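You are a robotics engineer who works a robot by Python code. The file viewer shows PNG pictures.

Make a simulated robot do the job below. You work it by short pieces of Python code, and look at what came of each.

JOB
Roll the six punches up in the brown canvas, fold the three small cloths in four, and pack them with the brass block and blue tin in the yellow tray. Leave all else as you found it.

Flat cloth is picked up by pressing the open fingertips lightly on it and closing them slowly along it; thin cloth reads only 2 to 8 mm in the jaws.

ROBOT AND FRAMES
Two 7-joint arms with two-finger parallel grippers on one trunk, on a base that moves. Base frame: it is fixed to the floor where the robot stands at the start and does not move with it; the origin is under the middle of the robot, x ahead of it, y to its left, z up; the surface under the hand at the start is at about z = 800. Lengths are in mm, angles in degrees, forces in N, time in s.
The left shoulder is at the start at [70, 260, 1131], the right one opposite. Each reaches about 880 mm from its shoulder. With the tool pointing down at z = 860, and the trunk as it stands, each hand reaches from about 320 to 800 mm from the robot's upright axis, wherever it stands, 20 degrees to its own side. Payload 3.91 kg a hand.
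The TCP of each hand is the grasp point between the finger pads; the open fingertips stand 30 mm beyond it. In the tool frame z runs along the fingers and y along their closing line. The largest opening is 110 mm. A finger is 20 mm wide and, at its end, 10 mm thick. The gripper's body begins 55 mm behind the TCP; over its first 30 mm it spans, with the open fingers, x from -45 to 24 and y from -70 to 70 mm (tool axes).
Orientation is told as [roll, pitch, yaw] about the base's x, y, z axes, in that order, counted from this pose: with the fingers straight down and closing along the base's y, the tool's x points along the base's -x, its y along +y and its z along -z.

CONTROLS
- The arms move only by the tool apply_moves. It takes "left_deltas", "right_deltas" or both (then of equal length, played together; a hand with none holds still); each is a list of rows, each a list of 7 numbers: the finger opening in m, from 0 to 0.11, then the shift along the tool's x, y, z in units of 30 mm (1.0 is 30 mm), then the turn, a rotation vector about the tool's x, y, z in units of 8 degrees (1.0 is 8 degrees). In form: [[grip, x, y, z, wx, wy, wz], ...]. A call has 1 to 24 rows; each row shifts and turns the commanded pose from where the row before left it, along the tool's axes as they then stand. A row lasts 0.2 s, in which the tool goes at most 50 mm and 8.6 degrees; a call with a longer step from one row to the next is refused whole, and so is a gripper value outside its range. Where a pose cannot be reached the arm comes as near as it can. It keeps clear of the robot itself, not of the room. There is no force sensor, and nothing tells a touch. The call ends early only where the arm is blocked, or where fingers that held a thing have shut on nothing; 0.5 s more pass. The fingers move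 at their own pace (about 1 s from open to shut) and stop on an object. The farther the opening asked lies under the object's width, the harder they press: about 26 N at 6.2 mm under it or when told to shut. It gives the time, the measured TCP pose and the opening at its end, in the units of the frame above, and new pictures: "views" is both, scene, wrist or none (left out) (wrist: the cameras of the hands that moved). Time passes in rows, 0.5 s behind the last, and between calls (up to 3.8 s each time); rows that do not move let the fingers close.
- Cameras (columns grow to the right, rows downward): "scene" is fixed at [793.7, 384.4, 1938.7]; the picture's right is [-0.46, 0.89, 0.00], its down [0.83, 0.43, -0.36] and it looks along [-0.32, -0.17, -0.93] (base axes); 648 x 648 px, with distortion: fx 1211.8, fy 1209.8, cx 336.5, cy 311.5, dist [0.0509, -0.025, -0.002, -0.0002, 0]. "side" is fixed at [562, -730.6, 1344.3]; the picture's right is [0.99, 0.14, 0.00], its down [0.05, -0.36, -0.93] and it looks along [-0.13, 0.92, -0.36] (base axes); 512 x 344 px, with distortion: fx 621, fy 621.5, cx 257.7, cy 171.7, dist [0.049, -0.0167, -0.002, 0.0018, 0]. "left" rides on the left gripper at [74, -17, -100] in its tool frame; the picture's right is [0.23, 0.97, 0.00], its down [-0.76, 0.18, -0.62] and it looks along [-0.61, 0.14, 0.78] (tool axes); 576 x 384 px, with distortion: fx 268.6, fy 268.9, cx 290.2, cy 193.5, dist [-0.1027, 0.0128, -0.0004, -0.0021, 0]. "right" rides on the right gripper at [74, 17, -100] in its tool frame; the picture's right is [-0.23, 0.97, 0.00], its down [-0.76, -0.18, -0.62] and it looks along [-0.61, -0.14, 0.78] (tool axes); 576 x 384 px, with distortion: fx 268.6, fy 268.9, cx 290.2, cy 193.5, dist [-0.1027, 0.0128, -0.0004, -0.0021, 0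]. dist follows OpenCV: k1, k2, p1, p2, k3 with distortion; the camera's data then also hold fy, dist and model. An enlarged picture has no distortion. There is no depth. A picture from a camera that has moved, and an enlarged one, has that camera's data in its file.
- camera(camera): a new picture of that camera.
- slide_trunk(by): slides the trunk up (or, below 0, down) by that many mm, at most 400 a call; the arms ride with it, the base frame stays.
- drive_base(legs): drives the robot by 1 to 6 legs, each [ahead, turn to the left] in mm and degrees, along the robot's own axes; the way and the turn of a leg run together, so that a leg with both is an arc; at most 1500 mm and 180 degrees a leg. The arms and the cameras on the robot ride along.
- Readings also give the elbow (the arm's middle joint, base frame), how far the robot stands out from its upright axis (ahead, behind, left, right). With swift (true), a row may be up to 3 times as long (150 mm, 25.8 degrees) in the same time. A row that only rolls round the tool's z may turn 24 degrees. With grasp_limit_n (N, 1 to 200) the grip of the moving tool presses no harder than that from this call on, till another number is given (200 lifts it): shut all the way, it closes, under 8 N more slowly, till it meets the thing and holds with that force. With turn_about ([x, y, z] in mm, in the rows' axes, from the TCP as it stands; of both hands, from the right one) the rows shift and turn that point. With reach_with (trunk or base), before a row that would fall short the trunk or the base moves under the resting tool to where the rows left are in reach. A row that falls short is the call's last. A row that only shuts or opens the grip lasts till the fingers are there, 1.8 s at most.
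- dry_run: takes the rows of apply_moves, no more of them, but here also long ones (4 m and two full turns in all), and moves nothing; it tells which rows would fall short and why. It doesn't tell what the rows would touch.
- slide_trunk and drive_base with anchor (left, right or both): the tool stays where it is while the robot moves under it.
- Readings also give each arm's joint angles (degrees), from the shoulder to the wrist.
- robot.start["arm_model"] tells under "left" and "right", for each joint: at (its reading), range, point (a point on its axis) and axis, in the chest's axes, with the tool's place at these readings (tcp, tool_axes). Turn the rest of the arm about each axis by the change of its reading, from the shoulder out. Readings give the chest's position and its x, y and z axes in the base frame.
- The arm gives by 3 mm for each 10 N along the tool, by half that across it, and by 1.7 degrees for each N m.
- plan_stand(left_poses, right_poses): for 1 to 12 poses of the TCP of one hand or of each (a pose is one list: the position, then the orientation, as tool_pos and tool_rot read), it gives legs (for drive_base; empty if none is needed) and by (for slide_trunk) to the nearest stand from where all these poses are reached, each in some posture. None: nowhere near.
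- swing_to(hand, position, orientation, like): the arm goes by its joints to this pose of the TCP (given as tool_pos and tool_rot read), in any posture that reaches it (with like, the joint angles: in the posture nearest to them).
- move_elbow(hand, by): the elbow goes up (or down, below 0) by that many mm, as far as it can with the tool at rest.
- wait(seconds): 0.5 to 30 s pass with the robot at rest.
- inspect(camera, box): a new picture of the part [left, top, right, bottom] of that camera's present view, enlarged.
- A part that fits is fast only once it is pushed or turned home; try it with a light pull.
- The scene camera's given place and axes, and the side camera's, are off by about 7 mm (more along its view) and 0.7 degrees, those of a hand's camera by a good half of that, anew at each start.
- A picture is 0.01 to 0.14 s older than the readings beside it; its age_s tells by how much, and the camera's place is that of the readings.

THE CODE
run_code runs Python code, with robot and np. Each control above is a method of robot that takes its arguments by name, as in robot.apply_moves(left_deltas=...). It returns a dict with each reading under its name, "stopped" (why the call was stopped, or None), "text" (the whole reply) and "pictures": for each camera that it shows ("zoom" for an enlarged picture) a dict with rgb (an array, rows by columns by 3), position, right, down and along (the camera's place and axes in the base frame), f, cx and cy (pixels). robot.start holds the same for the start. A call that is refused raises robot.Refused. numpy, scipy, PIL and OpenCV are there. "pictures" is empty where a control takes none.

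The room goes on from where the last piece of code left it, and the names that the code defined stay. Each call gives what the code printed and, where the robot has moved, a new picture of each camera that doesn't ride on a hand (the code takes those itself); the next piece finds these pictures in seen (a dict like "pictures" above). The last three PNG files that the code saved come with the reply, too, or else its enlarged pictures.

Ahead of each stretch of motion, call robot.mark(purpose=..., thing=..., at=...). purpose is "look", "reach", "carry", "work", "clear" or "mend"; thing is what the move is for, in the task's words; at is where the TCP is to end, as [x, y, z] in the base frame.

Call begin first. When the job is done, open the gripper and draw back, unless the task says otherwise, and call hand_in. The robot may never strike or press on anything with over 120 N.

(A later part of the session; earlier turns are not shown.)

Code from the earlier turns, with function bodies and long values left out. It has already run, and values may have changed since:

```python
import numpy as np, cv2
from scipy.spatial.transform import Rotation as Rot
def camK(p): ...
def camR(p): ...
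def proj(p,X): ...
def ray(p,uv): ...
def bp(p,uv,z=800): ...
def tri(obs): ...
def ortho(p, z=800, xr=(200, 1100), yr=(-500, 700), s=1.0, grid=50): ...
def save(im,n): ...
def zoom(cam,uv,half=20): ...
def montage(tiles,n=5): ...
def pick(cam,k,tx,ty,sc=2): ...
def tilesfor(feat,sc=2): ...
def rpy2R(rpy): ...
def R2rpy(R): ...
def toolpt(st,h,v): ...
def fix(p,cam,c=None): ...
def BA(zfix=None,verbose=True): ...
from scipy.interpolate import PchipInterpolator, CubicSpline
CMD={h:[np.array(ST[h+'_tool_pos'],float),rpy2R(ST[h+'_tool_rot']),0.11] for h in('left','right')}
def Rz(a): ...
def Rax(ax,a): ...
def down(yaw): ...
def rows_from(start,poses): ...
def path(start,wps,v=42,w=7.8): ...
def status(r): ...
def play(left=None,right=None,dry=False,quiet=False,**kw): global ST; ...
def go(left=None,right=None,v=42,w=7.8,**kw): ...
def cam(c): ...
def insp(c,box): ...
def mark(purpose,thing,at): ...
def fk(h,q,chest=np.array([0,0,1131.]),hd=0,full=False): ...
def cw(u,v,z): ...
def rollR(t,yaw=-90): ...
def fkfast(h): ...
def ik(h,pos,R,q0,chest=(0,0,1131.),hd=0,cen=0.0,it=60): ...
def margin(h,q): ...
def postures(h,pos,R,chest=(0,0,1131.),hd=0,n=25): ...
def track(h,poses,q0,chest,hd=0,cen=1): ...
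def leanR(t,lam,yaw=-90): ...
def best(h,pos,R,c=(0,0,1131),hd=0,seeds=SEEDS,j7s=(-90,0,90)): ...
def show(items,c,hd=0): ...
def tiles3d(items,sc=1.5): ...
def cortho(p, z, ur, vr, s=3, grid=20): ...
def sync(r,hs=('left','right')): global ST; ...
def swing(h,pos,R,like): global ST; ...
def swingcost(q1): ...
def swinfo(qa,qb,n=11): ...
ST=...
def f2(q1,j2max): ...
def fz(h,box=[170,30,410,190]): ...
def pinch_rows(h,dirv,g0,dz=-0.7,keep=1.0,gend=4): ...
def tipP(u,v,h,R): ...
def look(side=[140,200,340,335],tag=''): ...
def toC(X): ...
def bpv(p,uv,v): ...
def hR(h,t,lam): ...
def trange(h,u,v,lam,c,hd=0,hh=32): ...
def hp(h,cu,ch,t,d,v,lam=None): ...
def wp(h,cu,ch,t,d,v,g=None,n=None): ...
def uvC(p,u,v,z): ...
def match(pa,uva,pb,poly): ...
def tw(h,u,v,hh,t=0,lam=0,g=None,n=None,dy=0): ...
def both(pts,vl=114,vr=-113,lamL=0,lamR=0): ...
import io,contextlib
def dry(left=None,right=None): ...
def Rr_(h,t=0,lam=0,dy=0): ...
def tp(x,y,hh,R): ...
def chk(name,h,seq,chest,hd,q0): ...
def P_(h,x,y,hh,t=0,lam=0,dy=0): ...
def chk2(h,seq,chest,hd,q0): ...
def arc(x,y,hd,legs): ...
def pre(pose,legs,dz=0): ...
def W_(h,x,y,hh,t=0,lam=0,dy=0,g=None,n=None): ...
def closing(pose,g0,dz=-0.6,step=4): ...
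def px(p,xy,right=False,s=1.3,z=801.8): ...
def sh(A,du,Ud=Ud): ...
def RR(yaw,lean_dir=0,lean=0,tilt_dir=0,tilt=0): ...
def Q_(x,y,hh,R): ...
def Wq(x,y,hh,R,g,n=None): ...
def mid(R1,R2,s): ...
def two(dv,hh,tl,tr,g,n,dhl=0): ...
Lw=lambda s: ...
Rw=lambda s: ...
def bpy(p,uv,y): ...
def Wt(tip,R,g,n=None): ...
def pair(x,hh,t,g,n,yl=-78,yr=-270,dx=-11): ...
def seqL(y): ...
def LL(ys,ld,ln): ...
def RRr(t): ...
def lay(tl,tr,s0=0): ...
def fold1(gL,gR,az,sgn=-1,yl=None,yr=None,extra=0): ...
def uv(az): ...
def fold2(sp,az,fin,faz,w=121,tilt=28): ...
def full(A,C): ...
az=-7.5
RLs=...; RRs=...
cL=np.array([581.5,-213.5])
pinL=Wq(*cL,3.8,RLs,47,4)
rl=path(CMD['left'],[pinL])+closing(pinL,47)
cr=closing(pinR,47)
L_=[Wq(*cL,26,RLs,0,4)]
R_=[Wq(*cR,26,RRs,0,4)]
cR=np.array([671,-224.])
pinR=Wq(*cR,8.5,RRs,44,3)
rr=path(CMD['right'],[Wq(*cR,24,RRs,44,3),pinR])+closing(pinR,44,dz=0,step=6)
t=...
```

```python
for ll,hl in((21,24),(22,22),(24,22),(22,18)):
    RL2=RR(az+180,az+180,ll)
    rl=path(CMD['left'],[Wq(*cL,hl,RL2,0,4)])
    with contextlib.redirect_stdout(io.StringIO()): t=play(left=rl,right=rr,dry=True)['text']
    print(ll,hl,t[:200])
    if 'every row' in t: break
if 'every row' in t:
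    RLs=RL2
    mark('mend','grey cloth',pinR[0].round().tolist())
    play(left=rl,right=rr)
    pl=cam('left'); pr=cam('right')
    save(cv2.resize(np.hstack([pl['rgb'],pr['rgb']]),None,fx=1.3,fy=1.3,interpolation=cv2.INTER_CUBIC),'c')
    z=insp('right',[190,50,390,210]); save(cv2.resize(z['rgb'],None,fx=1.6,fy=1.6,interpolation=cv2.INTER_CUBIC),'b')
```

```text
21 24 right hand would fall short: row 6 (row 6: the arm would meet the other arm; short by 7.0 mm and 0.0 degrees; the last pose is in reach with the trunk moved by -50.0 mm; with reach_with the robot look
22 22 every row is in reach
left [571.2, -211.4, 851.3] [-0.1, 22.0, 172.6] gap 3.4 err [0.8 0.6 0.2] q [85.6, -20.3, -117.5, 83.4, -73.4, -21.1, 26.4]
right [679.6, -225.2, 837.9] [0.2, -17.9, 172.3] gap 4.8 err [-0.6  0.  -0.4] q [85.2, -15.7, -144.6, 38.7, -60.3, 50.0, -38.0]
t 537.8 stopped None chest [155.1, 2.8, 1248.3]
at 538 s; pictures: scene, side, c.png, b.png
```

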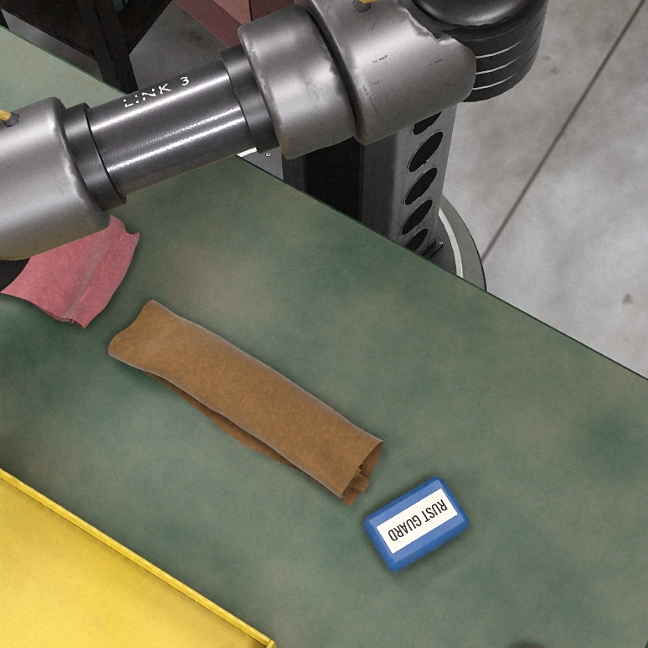

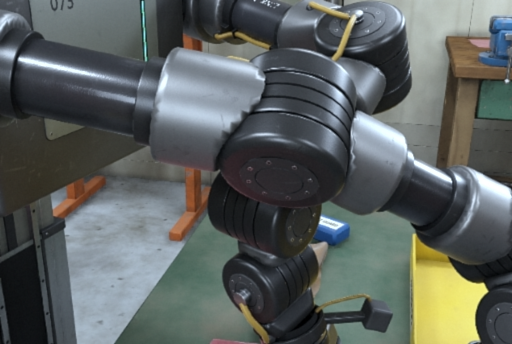

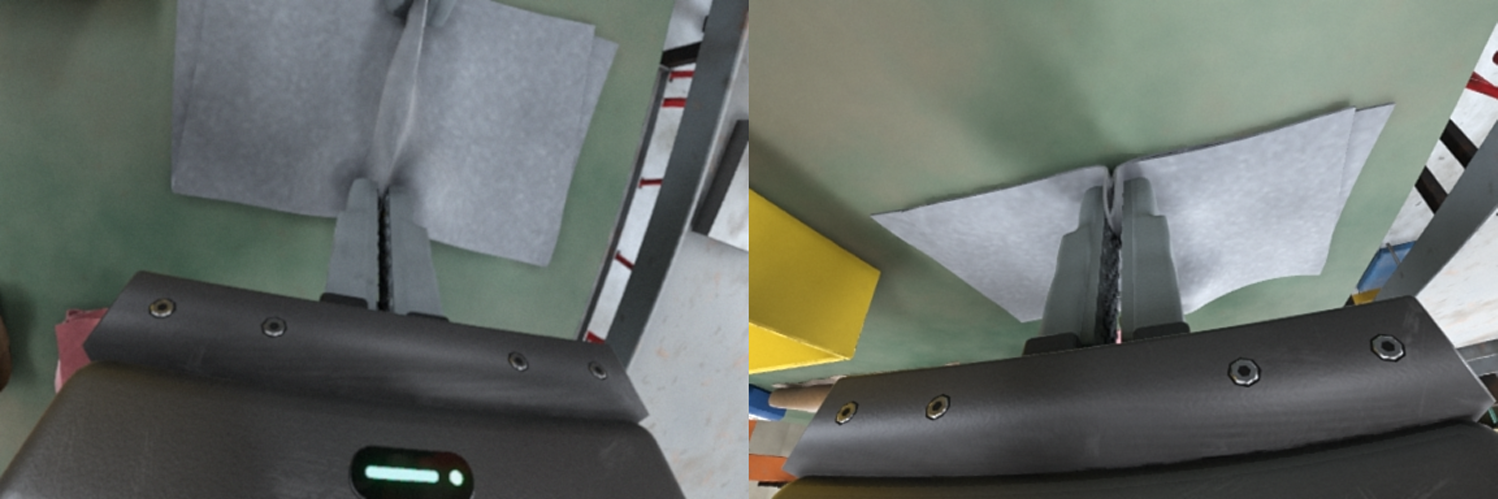

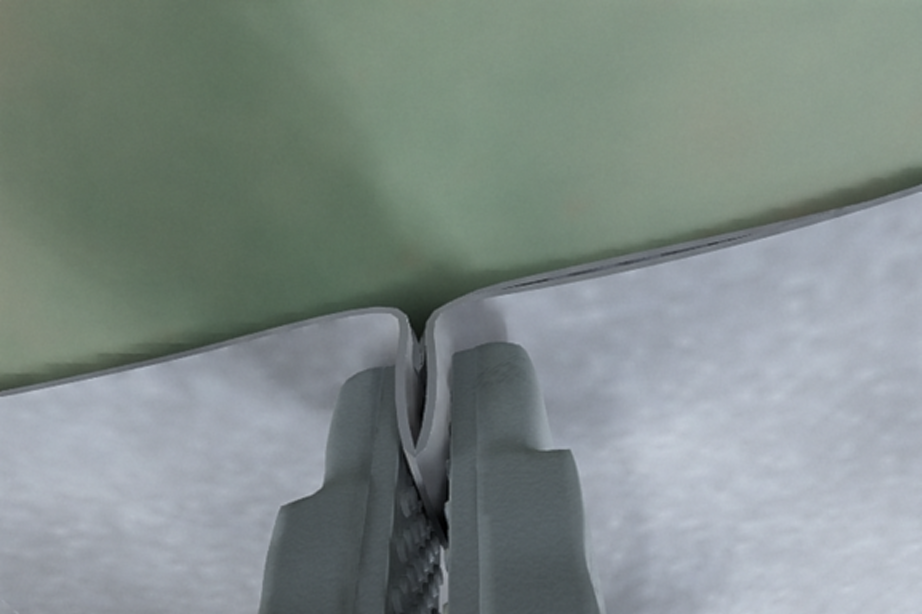

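```python
def pairw(cen,a,h,g,n,t,td,dd,ll,lr,dh=0):
    e=uv(a)[0]
    return (Wq(*(cen-e*dd),h,RR(a+180,a+180,ll,td,t),g,n),Wq(*(cen+e*dd),h+dh,RR(a+180,a,lr,td,t),g,n))
def carry2(cL,cR,az,fin,faz,ll,lr,dh,tilt=30,run=150):
    c0=(cL+cR)/2; dd=np.linalg.norm(cR-cL)/2+0.5; uf,vf=uv(faz); st=fin+uf*run; a1=faz-90; td=faz+180
    W=lambda cen,a,h,g,n,t=0,l=(ll,lr): pairw(cen,a,h,g,n,t,td,dd,l[0],l[1],dh)
    lift=[W(c0,az-2,60,0,3),W(c0*0.85+st*0.15,az-18,122,0,4),W(c0*0.4+st*0.6,(az+a1)/2-12,130,0,5,0,(20,18)),W(st,a1,122,0,5,8,(20,18))]
    l=(20,18)
    lay=[W(fin+uf*(run-22),a1,100,0,2,18,l),W(fin+uf*90,a1,86,0,2,24,l),W(fin+uf*58,a1,52,0,3,28,l),W(fin+uf*28,a1,19,0,3,tilt,l),W(fin,a1,15,0,3,tilt,l)]
    rel=[W(fin-uf*8,a1,20,26,2,tilt-4,l),W(fin-uf*26,a1,22,40,2,14,l),W(fin-uf*26,a1,70,46,3,2,l)]
    f=lambda s:([x[0] for x in s],[x[1] for x in s])
    return f(lift),f(lay),f(rel)
LF,LY,RE=carry2(cL,cR,az,np.array([598,-238.]),-7.5,22,18,-5)
t=dry(left=LF[0],right=LF[1]); print(t[:500])
print(dry(left=LF[0]+LY[0]+RE[0],right=LF[1]+LY[1]+RE[1])[:600])
```

```text
every row is in reach
every row is in reach
at 538 s; pictures: scene, side
```

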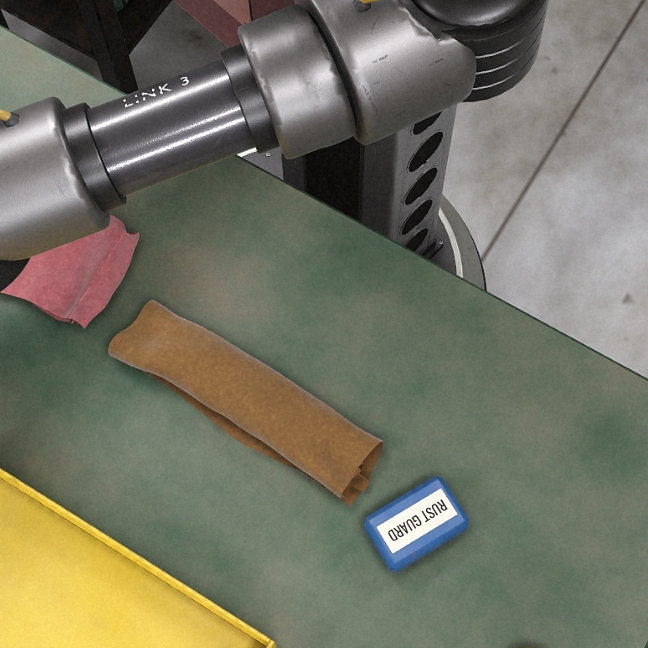

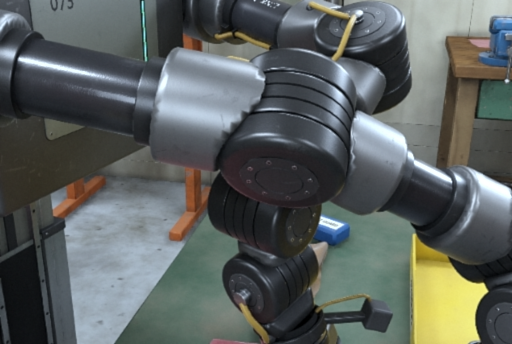

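```python
LF,LY,RE=carry2(cL,cR,az,np.array([600,-228.]),-7.5,22,18,-4)
t=dry(left=LF[0],right=LF[1]); t2=dry(left=LF[0]+LY[0]+RE[0],right=LF[1]+LY[1]+RE[1]); print(t[:200],t2[:200])
a=path(CMD['left'],LF[0]+LY[0]); b=path(CMD['right'],LF[1]+LY[1]); print(len(a),len(b),np.round([np.linalg.norm((x[0]+30*x[1][:,2])-(y[0]+30*y[1][:,2])) for x,y in zip(a,b)]))
if 'every row' in t and 'every row' in t2 and len(a)==len(b):
    mark('work','grey cloth',LY[0][-1][0].round().tolist())
    go(left=LF[0],right=LF[1])
    pl=cam('left'); pr=cam('right')
    save(cv2.resize(np.hstack([pl['rgb'],pr['rgb']]),None,fx=1.3,fy=1.3,interpolation=cv2.INTER_CUBIC),'c')
```

```text
every row is in reach every row is in reach
31 30 [91. 91. 91. 91. 91. 91. 91. 92. 94. 96. 98. 98. 97. 96. 93. 92. 92. 92.
 94. 94. 94. 93. 93. 93. 93. 93. 92. 92. 92. 92.]
at 538 s; pictures: scene, side
```

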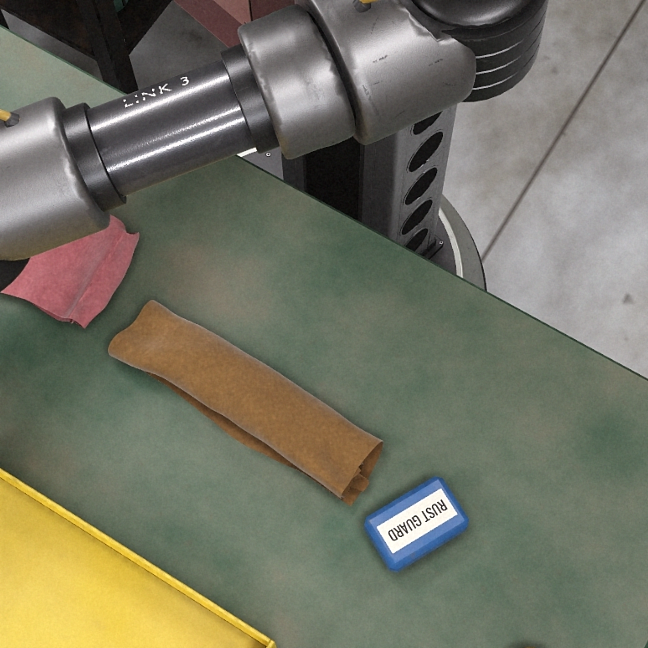

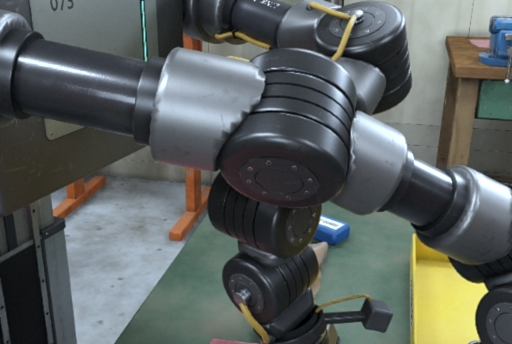

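```python
def prow(keys,td):
    """keys: (n, cx,cy,a,h,t,dd,ll,lr,dh,g)"""
    K=np.array(keys,float); T=np.cumsum(K[:,0]); V=PchipInterpolator(T,K[:,1:])(np.arange(1,T[-1]+1))
    L=[];R=[]
    for cx,cy,a,h,t,dd,ll,lr,dh,g in V:
        l,r=pairw(np.array([cx,cy]),a,h,max(g,0),1,t,td,dd,ll,lr,dh); L.append(list(l[:3])); R.append(list(r[:3]))
    return L,R
def keys2(cL,cR,az,h0,dh0,ll,lr,fin,faz,dh,tilt=30,run=150,turn=-90):
    c0=(cL+cR)/2; d=np.linalg.norm(cR-cL)/2; uf,vf=uv(faz); st=fin+uf*run; a1=az+turn+((faz-az+180)%360-180)*0
    a1=faz-90; D=d+0.5
    k=[(0,*c0,az,h0,0,d,ll,lr,dh0,0),(3,*c0,az-2,60,0,D,ll,lr,dh,0),(4,*(c0*0.85+st*0.15),az-18,122,0,D,ll,lr,dh,0),(5,*(c0*0.4+st*0.6),(az+a1)/2-10,130,0,D,20,18,dh,0),(6,*st,a1,122,8,D,20,18,dh,0)]
    for n,du,h,t,g in[(2,run-22,100,17,0),(2,90,86,24,0),(3,58,52,28,0),(3,28,19,tilt,0),(3,0,15,tilt,0),(2,-8,20,tilt-4,26),(2,-26,22,14,40),(3,-26,70,2,46)]:
        k.append((n,*(fin+uf*du),a1,h,t,D,20,18,dh,g))
    return k
def dryr(L,R):
    with contextlib.redirect_stdout(io.StringIO()): return play(left=L,right=R,dry=True)['text']
def maxstep(s,rows):
    a=[s]+rows; return max(np.linalg.norm(x[0]-y[0]) for x,y in zip(a,a[1:])),max(np.degrees(Rot.from_matrix(x[1].T@y[1]).magnitude()) for x,y in zip(a,a[1:]))
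K=keys2(cL,cR,az,22,-13.5,22,18,np.array([600,-228.]),-7.5,-4)
PL,PR=prow(K,172.5); print(len(PL),maxstep(CMD['left'],PL),maxstep(CMD['right'],PR))
t=dryr(PL[:18],PR[:18]); t2=dryr(PL,PR); print(t[:200],t2[:200])
```

```text
38 (np.float64(23.318172474358736), np.float64(8.1693622290623)) (np.float64(23.32075376255544), np.float64(8.147920351413521))
every row is in reach every row is in reach
at 538 s; pictures: scene, side
```

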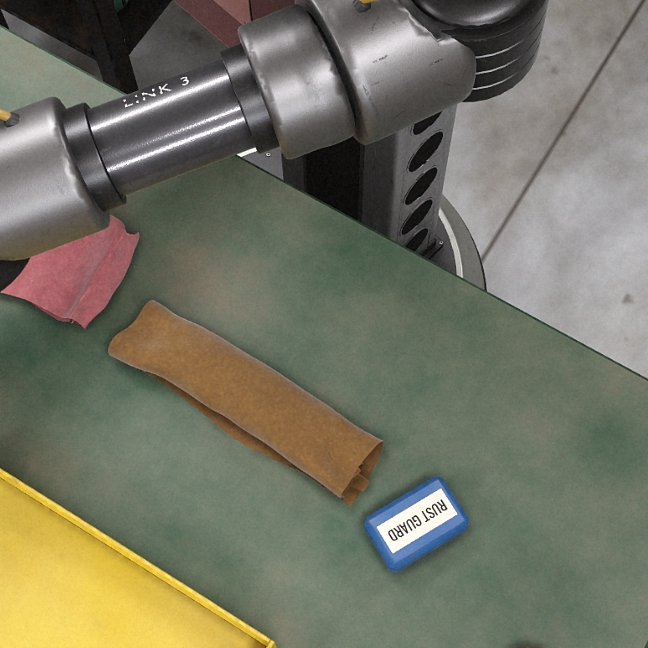

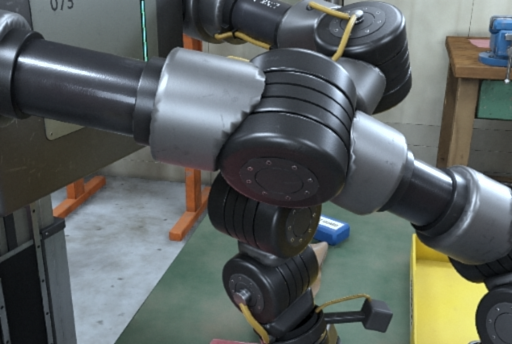

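```python
mark('work','grey cloth',PL[30][0].round().tolist())
play(left=PL[:18],right=PR[:18])
def shot(name='c'):
    global pl,pr
    pl=cam('left'); pr=cam('right')
    save(cv2.resize(np.hstack([pl['rgb'],pr['rgb']]),None,fx=1.3,fy=1.3,interpolation=cv2.INTER_CUBIC),name)
shot()
```

```text
left [752.7, -191.5, 951.2] [-8.8, 19.9, 79.7] gap 3.4 err [ 0.6  0.2 -0. ] q [100.5, 2.4, -124.3, 75.4, -38.2, 11.1, -91.0]
right [737.5, -301.2, 947.2] [-8.5, -17.5, 85.1] gap 4.8 err [-0.1  0.2 -0.4] q [88.9, 17.5, -99.0, 66.6, -63.4, 11.3, 40.4]
t 541.9 stopped None chest [155.0, 2.7, 1247.2]
at 543 s; pictures: scene, side, c.png
```

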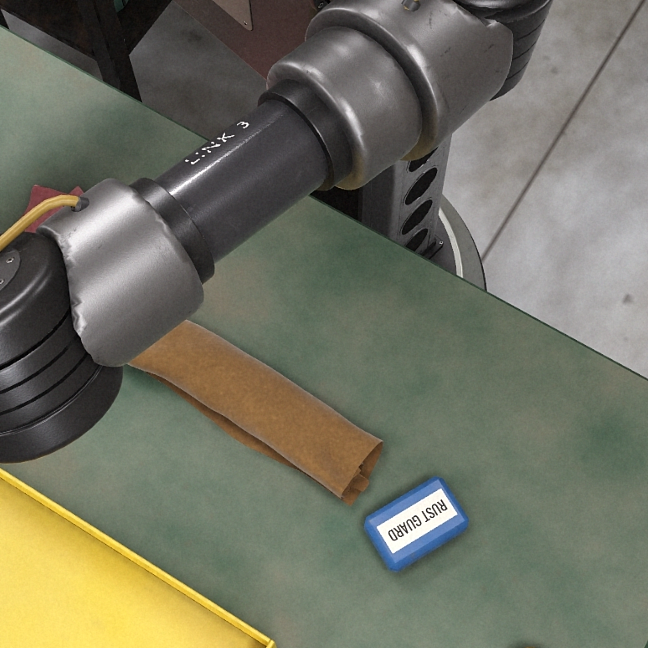

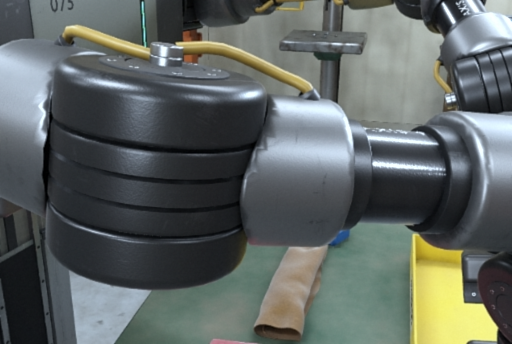

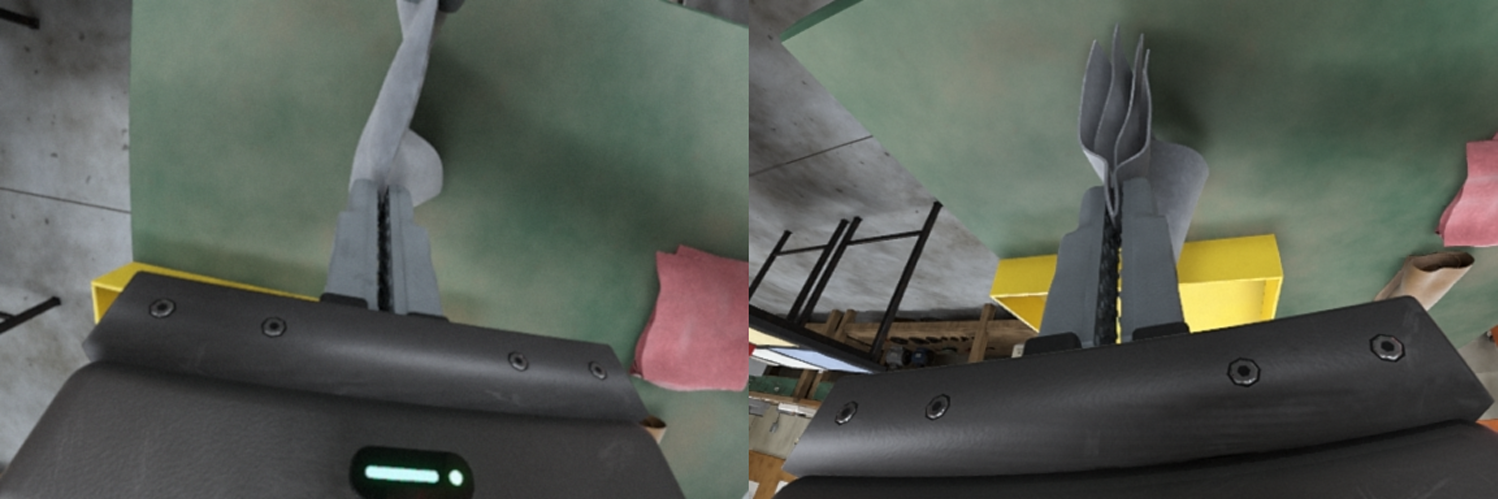

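```python
play(left=PL[18:31],right=PR[18:31]); shot()
```

```text
left [594.1, -170.7, 840.3] [-31.6, 17.3, 72.3] gap 3.4 err [ 0.8  0.1 -0.4] q [85.0, -3.7, -124.7, 104.4, -48.9, -47.8, -74.1]
right [577.8, -280.4, 837.1] [-31.1, -15.6, 91.4] gap 5.1 err [-0.9  0.1  0.1] q [67.8, 40.3, -102.0, 114.2, -33.5, -37.3, 36.1]
t 546.6 stopped None chest [155.1, 2.7, 1248.4]
at 547 s; pictures: scene, side, c.png
```

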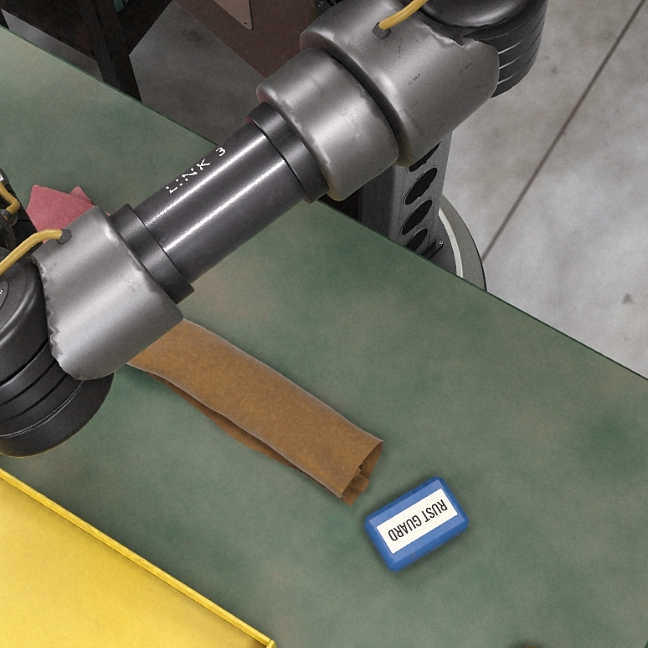

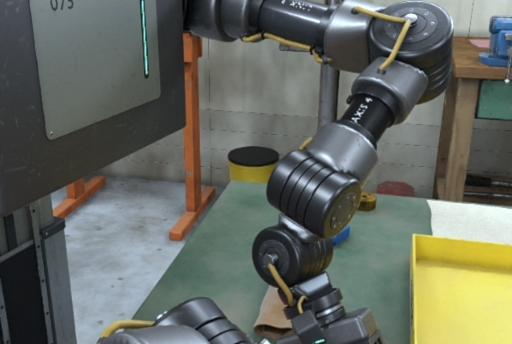

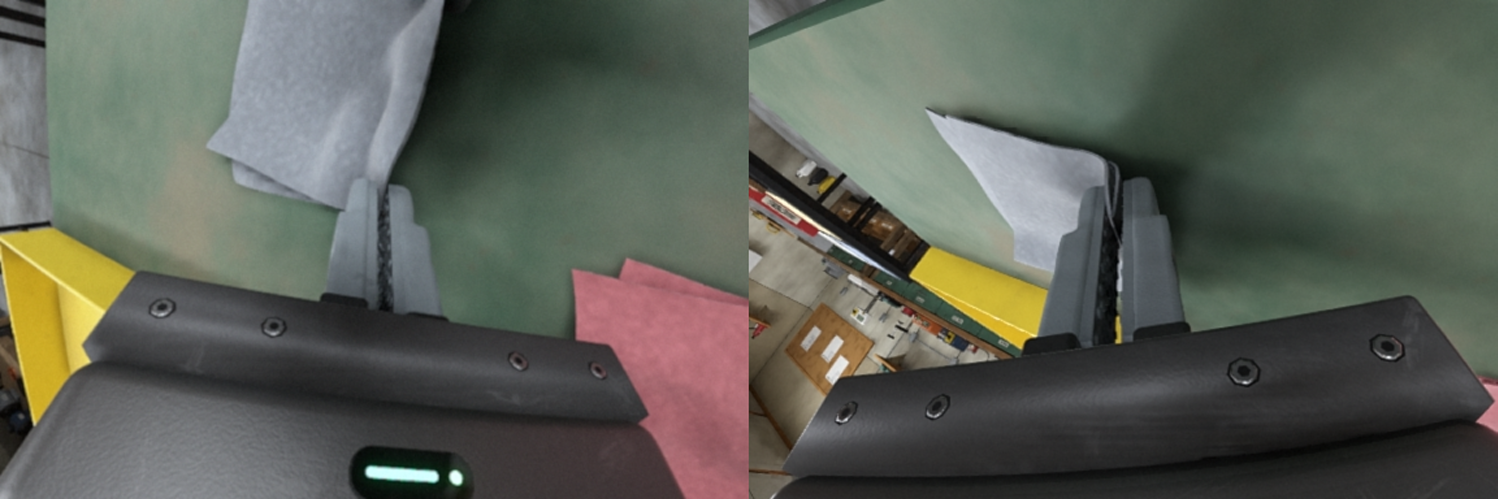

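```python
La=PL[31:36]+path(PL[35],[Wq(575,-150,95,RR(82,82,10),46,3),Wq(590,-120,135,RR(82,82,4),46,2)])
Ra=PR[31:36]+path(PR[35],[Wq(565,-285,95,RR(82,-98,10),46,3),Wq(575,-300,135,RR(82,-98,4),46,2)])
t=dryr(La,Ra); print(t[:300],maxstep(CMD['left'],La),maxstep(CMD['right'],Ra))
if 'every row' in t:
    mark('clear','grey cloth',La[-1][0].round().tolist())
    play(left=La,right=Ra); shot()
    save(np.hstack([ortho(p,z=806,xr=(540,760),yr=(-340,-100),s=2.6,grid=20) for p in (pl,pr)]),'a')
```

```text
every row is in reach (np.float64(26.589895894271695), np.float64(6.466216216216215)) (np.float64(25.106963362510754), np.float64(6.466216216216217))
left [590.4, -116.6, 965.8] [0.1, 4.3, 81.9] gap 45.9 err [ 0.1  1.3 -0.4] q [103.1, 3.5, -112.1, 106.0, -62.0, 5.4, -68.7]
right [574.1, -300.8, 966.1] [0.1, -3.7, 81.9] gap 45.6 err [-0.6  1.3 -0.1] q [99.7, 25.3, -108.9, 108.2, -69.9, 5.0, 73.0]
t 549.8 stopped None chest [155.0, 2.6, 1247.2]
at 550 s; pictures: scene, side, c.png, a.png
```

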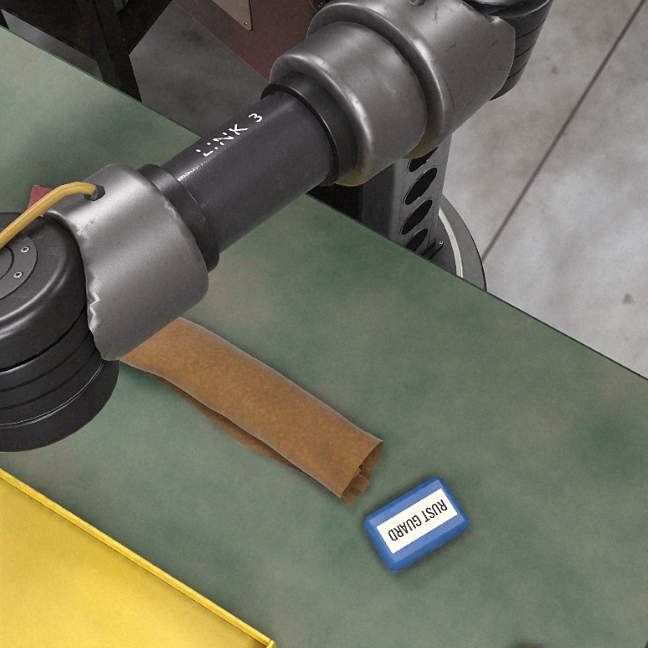

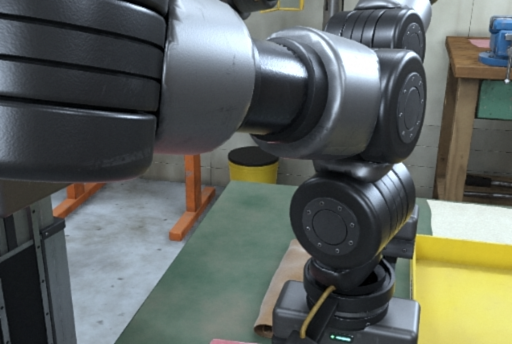

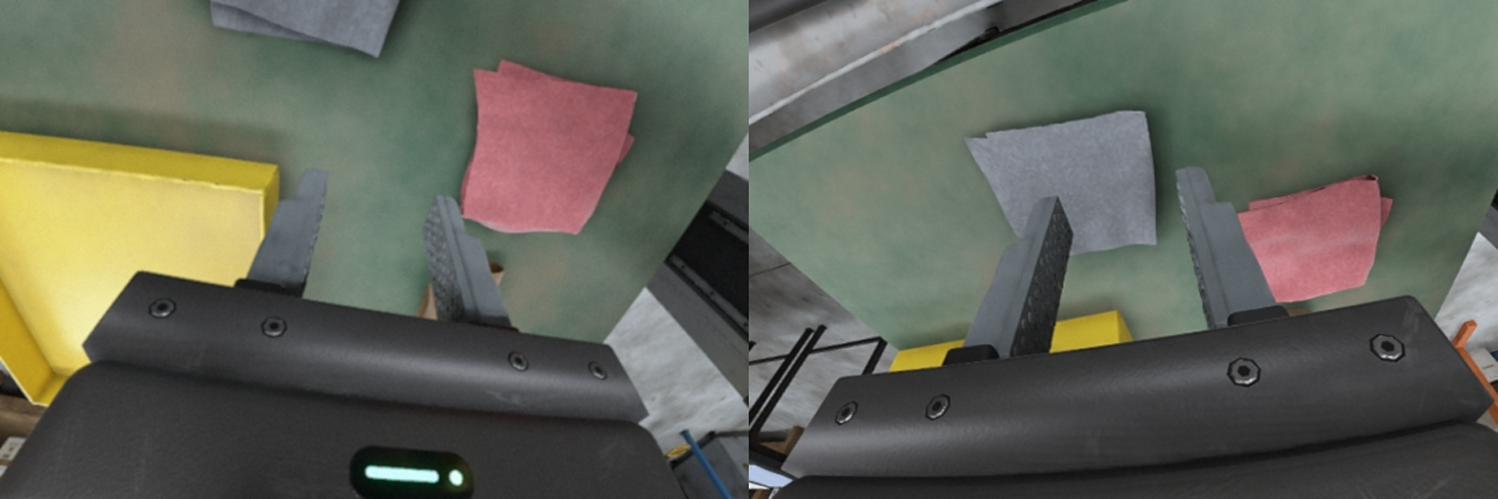

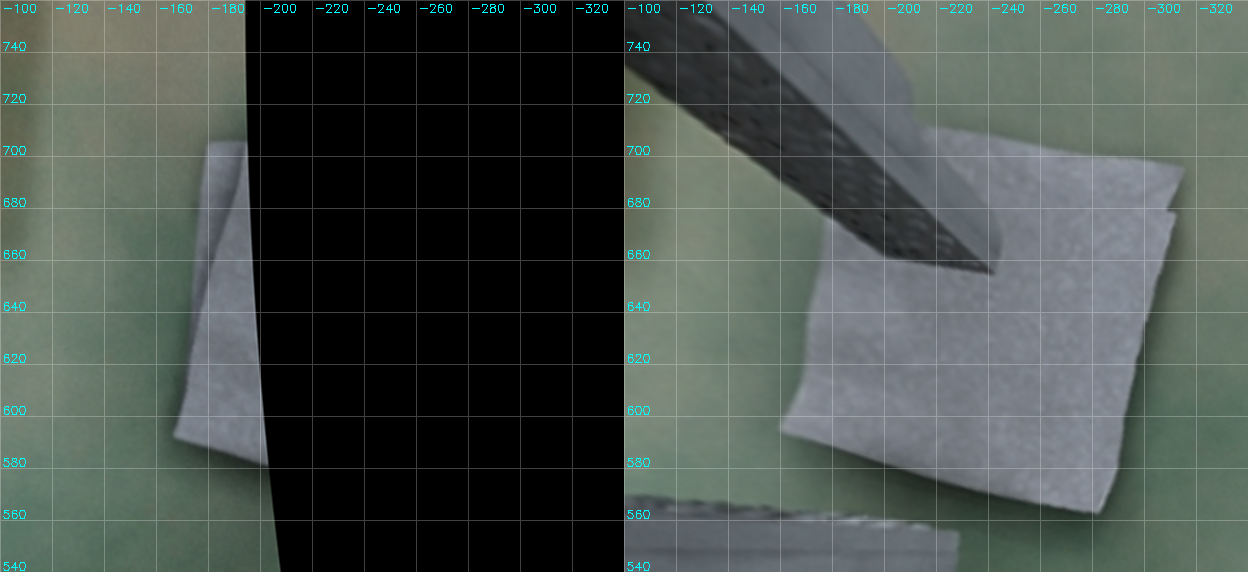

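```python
ps=cam('scene'); pd=cam('side')
wL=np.array([875,507.]); wR=np.array([860,316.]); azw=-4.5
uw,vw=uv(azw)
def wseq(extra,ll,lr,fin):
    A,B=fold1(wL,wR,azw,extra=extra)
    sp=(wL+wR)/2-uw*(139+extra); cL=sp+uw*14; cR=sp+uw*105
    K=keys2(cL,cR,azw,4,0,ll,lr,fin,azw,-3); PL,PR=prow(K,azw+180)
    l0,r0=pairw((cL+cR)/2,azw,30,47,1,0,0,45.5,ll,lr); l1,r1=pairw((cL+cR)/2,azw,4,47,1,0,0,45.5,ll,lr)
    idx=[2,6,11,17,21,27,30,34]
    return [A['hover']]+A['pin']+A['lay']+A['rel']+[l0,l1]+[PL[i] for i in idx],[B['hover']]+B['pin']+B['lay']+B['rel']+[r0,r1]+[PR[i] for i in idx],sp
sl,sr,sp=wseq(15,28,10,np.array([700,400.])); print(sp)
for bx,by,hd in((225,235,12),(225,235,18),(225,235,24),(205,250,18)):
  for ch in(1247,1170):
    c=[bx,by,ch]
    qa,_,_=ik('left',sl[0][0],sl[0][1],[100,5,-125,70,-55,20,-60],c,hd,cen=1); qb,_,_=ik('right',sr[0][0],sr[0][1],[100,5,-125,70,-55,20,60],c,hd,cen=1)
    ml=chk2('left',sl,c,hd,qa)[0]; mr=chk2('right',sr,c,hd,qb)[0]
    print(bx,by,hd,ch,round(np.hypot(bx-347,by-546)),min(ml),min(mr),'\n  ',ml,'\n  ',mr)
```

```text
[713.97473061 423.58270074]
225 235 12 1247 334 -18 -32 
   [-12, -18, -14, -3, 3, 21, 29, 33, 34, 28, 24, 24, 26, 25, 27, 32, 29, 33, 25, 24, 30] 
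   [14, 12, 14, 18, 20, 23, 21, 11, 10, 14, 21, -27, -32, -28, -13, 8, 27, 26, 22, 16, 20]
225 235 12 1170 334 -3 -20 
   [1, 1, 1, -3, 2, 19, 27, 31, 29, 26, 23, 23, 25, 25, 27, 31, 28, 33, 31, 26, 27] 
   [17, 16, 18, 19, 20, 22, 21, 13, 13, 16, 21, -17, -20, -17, -6, 9, 27, 26, 20, 16, 19]
225 235 18 1247 334 -49 -14 
   [-44, -49, -46, -37, -24, 10, 28, 31, 32, 29, 25, 25, 27, 25, 28, 32, 21, 30, 25, 24, 29] 
   [23, 23, 23, 22, 23, 23, 21, 9, 9, 14, 22, -6, -14, -9, 7, 20, 28, 25, 20, 13, 19]
225 235 18 1170 334 -39 1 
   [-28, -31, -29, -39, -25, 10, 27, 32, 31, 27, 24, 24, 25, 25, 28, 32, 22, 31, 34, 32, 33] 
   [22, 22, 22, 21, 22, 23, 21, 10, 10, 16, 23, 4, 1, 3, 9, 21, 27, 25, 18, 12, 18]
225 235 24 1247 334 -54 7 
   [-50, -54, -52, -46, -36, -10, 18, 29, 30, 30, 25, 26, 27, 26, 28, 24, 9, 19, 24, 24, 28] 
   [23, 23, 23, 22, 23, 23, 21, 7, 7, 13, 22, 13, 12, 15, 22, 24, 28, 24, 16, 8, 15]
225 235 24 1170 334 -42 7 
   [-38, -41, -39, -42, -34, -2, 19, 33, 32, 28, 25, 24, 26, 26, 28, 24, 10, 20, 32, 32, 34] 
   [22, 22, 22, 21, 21, 22, 21, 8, 9, 15, 23, 15, 17, 19, 20, 23, 27, 23, 14, 7, 15]
205 250 18 1247 328 -72 -24 
   [-66, -72, -69, -61, -47, 1, 24, 32, 32, 29, 25, 25, 27, 25, 28, 29, 15, 25, 26, 25, 30] 
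   [23, 23, 22, 21, 22, 23, 22, 12, 12, 17, 23, -18, -24, -19, 3, 20, 28, 27, 22, 18, 22]
205 250 18 1170 328 -63 -1 
   [-53, -54, -54, -63, -49, 1, 25, 33, 31, 27, 24, 24, 25, 25, 28, 30, 17, 26, 34, 34, 34] 
   [22, 21, 22, 20, 21, 22, 22, 12, 13, 18, 23, 1, -1, 1, 5, 18, 27, 25, 21, 17, 21]
at 550 s; pictures: none, as the robot has not moved
```

```python
for ch in(1170,1131,1090):
  for hd in(4,8,12,20,24):
    bx,by=225,235; c=[bx,by,ch]
    s0,s1=(0,12) if hd<15 else (12,22)
    a=sl[s0:s1]; b=sr[s0:s1]
    qa,_,_=ik('left',a[0][0],a[0][1],[100,5,-125,70,-55,20,-60 if hd<15 else 20],c,hd,cen=1); qb,_,_=ik('right',b[0][0],b[0][1],[100,5,-125,70,-55,20,60 if hd<15 else -20],c,hd,cen=1)
    ml=chk2('left',a,c,hd,qa)[0]; mr=chk2('right',b,c,hd,qb)[0]
    print(ch,hd,ml,mr)
```

```text
1170 4 [16, 19, 19, 10, 14, 23, 26, 25, 25, 24, 22] [-1, -5, 1, 3, 4, 10, 13, 7, 7, 8, 12]
1170 8 [9, 10, 10, 3, 8, 22, 27, 29, 28, 25, 23] [9, 7, 9, 11, 12, 17, 18, 10, 11, 12, 17]
1170 12 [1, 1, 1, -3, 2, 19, 27, 31, 29, 26, 23] [17, 16, 18, 19, 20, 22, 21, 13, 13, 16, 21]
1170 20 [26, 26, 28, 31, 18, 27, 33, 33, 34] [7, 9, 14, 23, 27, 24, 17, 11, 17]
1170 24 [25, 26, 28, 24, 10, 20, 32, 32, 34] [18, 19, 20, 23, 27, 23, 14, 7, 15]
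1131 4 [13, 17, 17, 7, 10, 22, 25, 22, 22, 23, 21] [1, -1, 2, 2, 4, 9, 13, 6, 6, 9, 13]
1131 8 [7, 10, 10, 1, 5, 21, 26, 26, 26, 24, 22] [10, 9, 10, 10, 12, 16, 18, 10, 10, 12, 17]
1131 12 [1, 1, 1, -10, 1, 17, 26, 29, 28, 25, 23] [18, 17, 18, 18, 20, 22, 22, 13, 14, 16, 21]
1131 20 [26, 26, 28, 30, 18, 27, 36, 30, 32] [9, 10, 13, 21, 27, 24, 18, 13, 19]
1131 24 [25, 26, 28, 24, 11, 20, 37, 35, 33] [18, 18, 19, 23, 26, 23, 16, 11, 16]
1090 4 [9, 14, 13, 2, 6, 19, 23, 20, 19, 21, 20] [2, 1, 2, 1, 4, 9, 13, 6, 7, 9, 13]
1090 8 [4, 8, 7, 1, 3, 17, 25, 24, 23, 24, 22] [10, 9, 10, 9, 11, 16, 18, 10, 10, 13, 18]
1090 12 [1, 1, 1, -17, -1, 14, 26, 28, 27, 25, 23] [18, 18, 18, 16, 19, 22, 22, 13, 14, 16, 22]
1090 20 [26, 26, 28, 30, 18, 27, 34, 28, 30] [9, 9, 11, 19, 26, 25, 20, 16, 17]
1090 24 [25, 25, 29, 24, 10, 20, 37, 32, 33] [16, 16, 16, 21, 25, 24, 16, 12, 13]
at 550 s; pictures: none, as the robot has not moved
```

```python
z=insp('side',[0,100,200,344]); save(cv2.resize(z['rgb'],None,fx=2,fy=2,interpolation=cv2.INTER_CUBIC),'a')
print(z['rgb'].shape)
for q in[(58,212),(62,260),(75,340),(150,150),(20,205)]:
    v=ray(pd,q)[0]
    print(q,[ (pd['position']+v*((y-pd['position'][1])/v[1])).round() for y in(-150,-60,0,60)])
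print(ST['text'])
```

```text
(346, 512, 3)
(58, 212) [array([ 260., -150., 1053.]), array([ 213.,  -60., 1008.]), array([182.,   0., 978.]), array([151.,  60., 948.])]
(62, 260) [array([ 258., -150.,  993.]), array([211., -60., 939.]), array([180.,   0., 902.]), array([148.,  60., 866.])]
(75, 340) [array([ 263., -150.,  885.]), array([216., -60., 814.]), array([186.,   0., 767.]), array([155.,  60., 720.])]
(150, 150) [array([ 368., -150., 1131.]), array([ 338.,  -60., 1098.]), array([ 318.,    0., 1076.]), array([ 298.,   60., 1054.])]
(20, 205) [array([ 217., -150., 1058.]), array([ 164.,  -60., 1014.]), array([128.,   0., 984.]), array([ 92.,  60., 955.])]
time: 549.8
left_tool_pos: [590.4, -116.6, 965.8]
left_tool_rot: [0.1, 4.3, 81.9]
left_finger_gap: 45.9
left_joint angles: [103.1, 3.5, -112.1, 106.0, -62.0, 5.4, -68.7]
left_elbow: [653.0, 113.0, 1322.0]
right_tool_pos: [574.1, -300.8, 966.1]
right_tool_rot: [0.1, -3.7, 81.9]
right_finger_gap: 45.6
right_joint angles: [99.7, 25.3, -108.9, 108.2, -69.9, 5.0, 73.0]
right_elbow: [438.0, -500.0, 1297.0]
left joints allow a turn about the tool's z of: [110.0, -240.0]
right joints allow a turn about the tool's z of: [100.0, -250.0]
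trunk travel left (down, up): [-758.0, 182.0]
robot x, y, heading: [152.4, -0.1, -17.4]
stands out: [550.0, 280.0, 330.0, 460.0]
chest position: [155.0, 2.6, 1247.2]
chest axes: [[0.954, -0.2997, -0.0002], [0.2997, 0.954, 0.0002], [0.0001, -0.0003, 1.0]]
at 550 s; pictures: a.png
```

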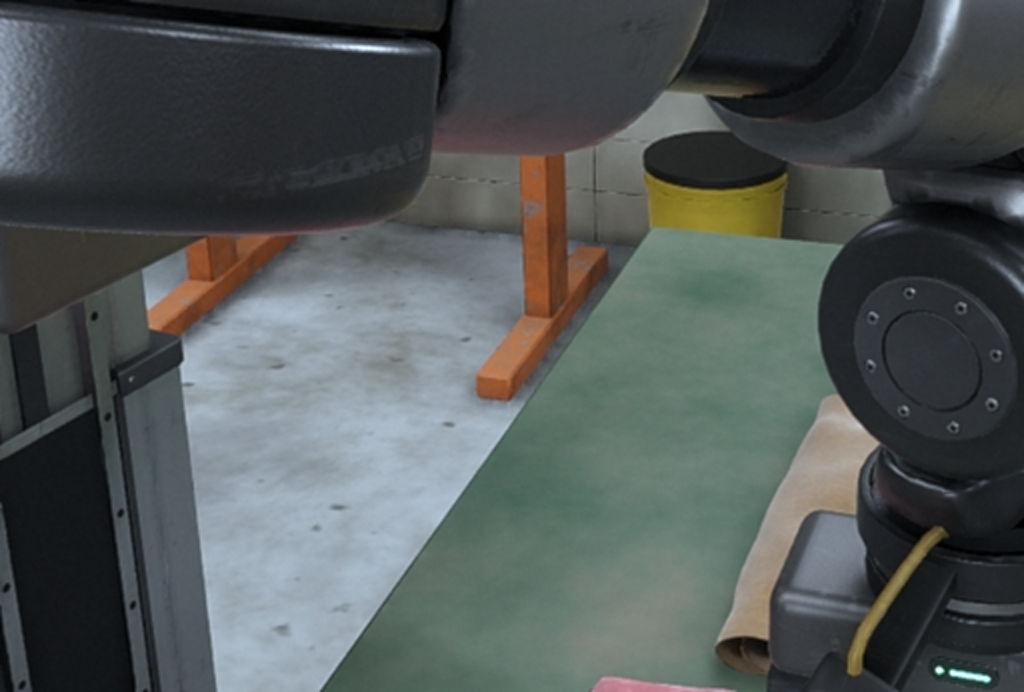

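```python
from scipy.optimize import least_squares
x0,y0,h0=ST['robot x, y, heading']
def solve_legs(tx,ty,th,a1=50,a3=50,g=(95,140)):
    f=lambda p: np.array(arc(x0,y0,h0,[[a1,p[0]],[p[1],0],[a3,th-h0-p[0]]]))[:2]-[tx,ty]
    p=least_squares(f,g).x; return [[a1,round(p[0],1)],[round(p[1],1),0],[a3,round(th-h0-p[0],1)]]
legs=solve_legs(218,238,7); print(legs)
for i in range(1,4): print(np.round(arc(x0,y0,h0,legs[:i]),1))
for ch in(1180,1160):
    c=[218,238,ch]; a=sl[:12]; b=sr[:12]
    qa,_,_=ik('left',a[0][0],a[0][1],[100,5,-125,70,-55,20,-60],c,7,cen=1); qb,_,_=ik('right',b[0][0],b[0][1],[100,5,-125,70,-55,20,60],c,7,cen=1)
    print(chk2('left',a,c,7,qa)[0],chk2('right',b,c,7,qb)[0])
mark('reach','white cloth',[875,507,931])
r=robot.slide_trunk(by=-75,anchor='both'); sync(r); print(r['stopped'],r['chest position'],r['left_tool_pos'],r['right_tool_pos'])
if not r['stopped']:
    r=robot.drive_base(legs=legs); sync(r); print(r['robot x, y, heading'],r['stopped'],r['left_tool_pos'],r['right_tool_pos'],r['left_tool_rot'],r['right_tool_rot'])
    shot()
```

```text
[[50, np.float64(107.2)], [np.float64(178.5), 0], [50, np.float64(-82.8)]]
[187.1  25.3  89.8]
[187.7 203.8  89.8]
[218.1 238.    7. ]
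[8, 8, 8, 2, 7, 22, 27, 30, 29, 25, 23] [6, 4, 6, 8, 10, 15, 17, 11, 11, 12, 16]
[8, 9, 9, 1, 6, 22, 26, 29, 28, 25, 22] [6, 5, 6, 8, 10, 15, 17, 10, 11, 12, 17]
None [155.1, 2.8, 1172.9] [590.7, -116.6, 965.7] [574.7, -301.1, 966.4]
[168.5, 3.0, 7.7] stopped in leg 1: the robot was blocked (the scanner: something stands in the base's way); the commanded pose is now the measured one [611.8, 80.2, 965.9] [676.1, -93.2, 966.3] [0.1, 4.1, 107.7] [0.1, -3.7, 107.3]
at 557 s; pictures: scene, side, c.png
```

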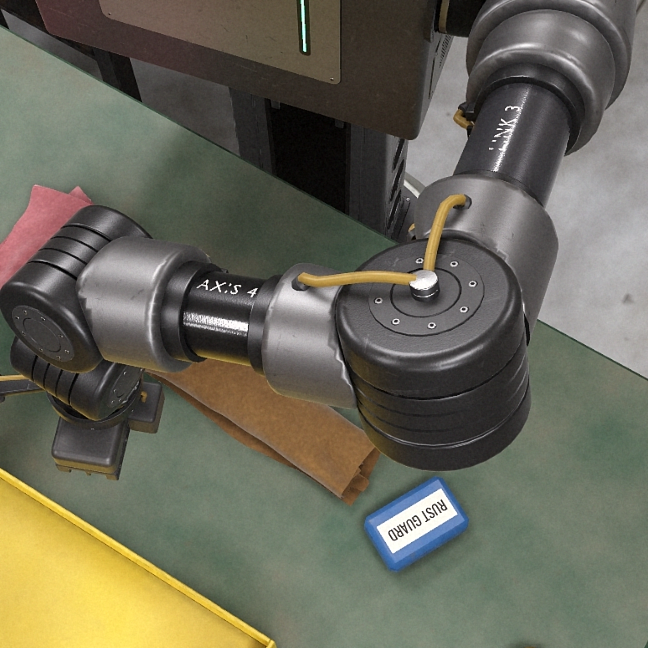

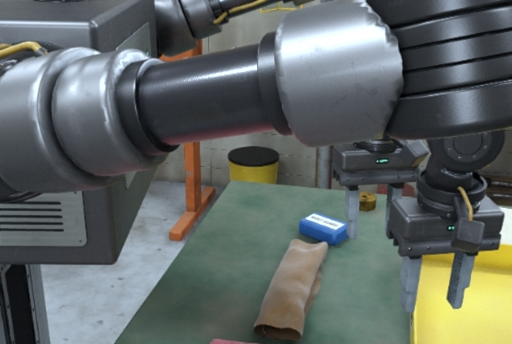

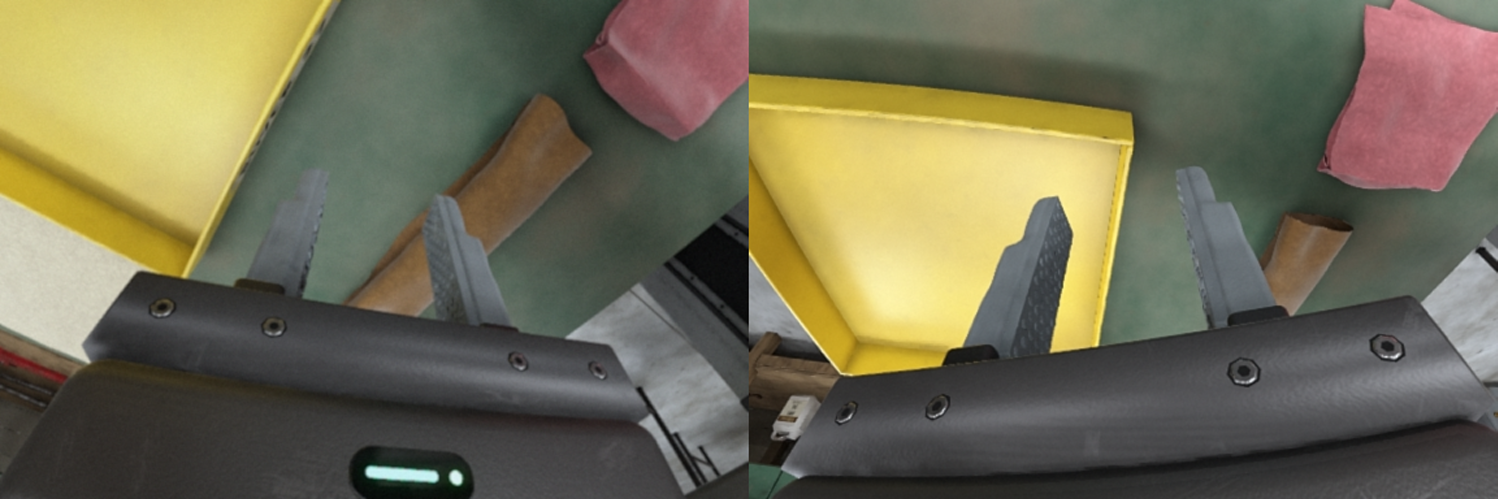

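```python
ring=[(232,152),(270,123),(322,115),(482,183),(511,240),(518,295)]
for z in(150,200,250,300):
    P=np.array([bp(ps,q,z)[:2] for q in ring]); print(z,np.round(np.linalg.norm(P-[88.8,30.4],axis=1)))
for z in(200,250):
    print(z,[np.round(Rz(21.8)[:2,:2]@(bp(ps,q,z)[:2]-[88.8,30.4])) for q in[(317,177),(325,170),(476,226),(466,220),(436,268),(425,262)]])
ps=cam('scene'); pd=cam('side')
print('edge',[bp(ps,q,800)[:2].round() for q in[(150,107),(330,207),(647,380)]])
for q in[(42,270),(48,340)]:
    v=ray(pd,q)[0]; print([(pd['position']+v*((y-pd['position'][1])/v[1])).round() for y in(-80,0,80)])
```

```text
150 [293. 309. 302. 288. 283. 282.]
200 [268. 280. 272. 268. 270. 278.]
250 [244. 252. 242. 249. 260. 275.]
300 [221. 224. 212. 231. 252. 273.]
200 [array([ -73., -142.]), array([ -92., -143.]), array([-204.,   91.]), array([-200.,   73.]), array([-107.,  102.]), array([-101.,   83.])]
250 [array([ -56., -121.]), array([ -74., -122.]), array([-183.,  105.]), array([-179.,   87.]), array([-89., 116.]), array([-83.,  97.])]
edge [array([ 256., -116.]), array([276., 111.]), array([306., 474.])]
[array([193., -80., 934.]), array([148.,   0., 883.]), array([102.,  80., 833.])]
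[array([189., -80., 826.]), array([143.,   0., 762.]), array([ 97.,  80., 699.])]
at 557 s; pictures: none, as the robot has not moved
```

```python
def clear(legs,x0,y0,h0):
    mc=1e9;ml=1e9
    for i,(a,t) in enumerate(legs):
        for s in np.linspace(0,1,12)[1:]:
            x,y,h=arc(x0,y0,h0,legs[:i]+[[a*s,t*s]])
            P=np.array([[-60,100],[-60,-100],[-185,100],[-185,-100]])@Rz(h)[:2,:2].T+[x,y]
            mc=min(mc,(266+0.085*P[:,1]-P[:,0]).min()); ml=min(ml,np.hypot(x-286,y+298),np.hypot(x-347,y-546),np.hypot(x-211,y+368))
    return round(mc),round(ml)
x0,y0,h0=ST['robot x, y, heading']
mk=lambda p:[[round(p[0],1),0],[30,66],[round(p[1],1),0],[90,round(7-h0-66,1)]]
p=least_squares(lambda p:np.array(arc(x0,y0,h0,[[p[0],0],[30,66],[p[1],0],[90,7-h0-66]]))[:2]-[218,236],[-80,170]).x
legs=mk(p); legs=[[float(a),float(b)] for a,b in legs]; print(legs,arc(x0,y0,h0,legs),clear(legs,x0,y0,h0))
if clear(legs,x0,y0,h0)[0]>25:
    r=robot.drive_base(legs=legs); sync(r); print(r['robot x, y, heading'],r['stopped'],r['left_tool_pos'],r['right_tool_pos'],r['left_tool_rot'],r['right_tool_rot'])
    shot()
```

```text
[[-87.6, 0.0], [30.0, 66.0], [178.4, 0.0], [90.0, -66.7]] (np.float64(218.04943266962988), np.float64(236.02708776256222), 7.0) (42, 325)
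[212.6, 233.9, 7.2] None [661.8, 307.8, 965.9] [723.5, 133.6, 966.6] [0.1, 4.1, 107.0] [0.1, -3.7, 106.5]
at 565 s; pictures: scene, side, c.png
```

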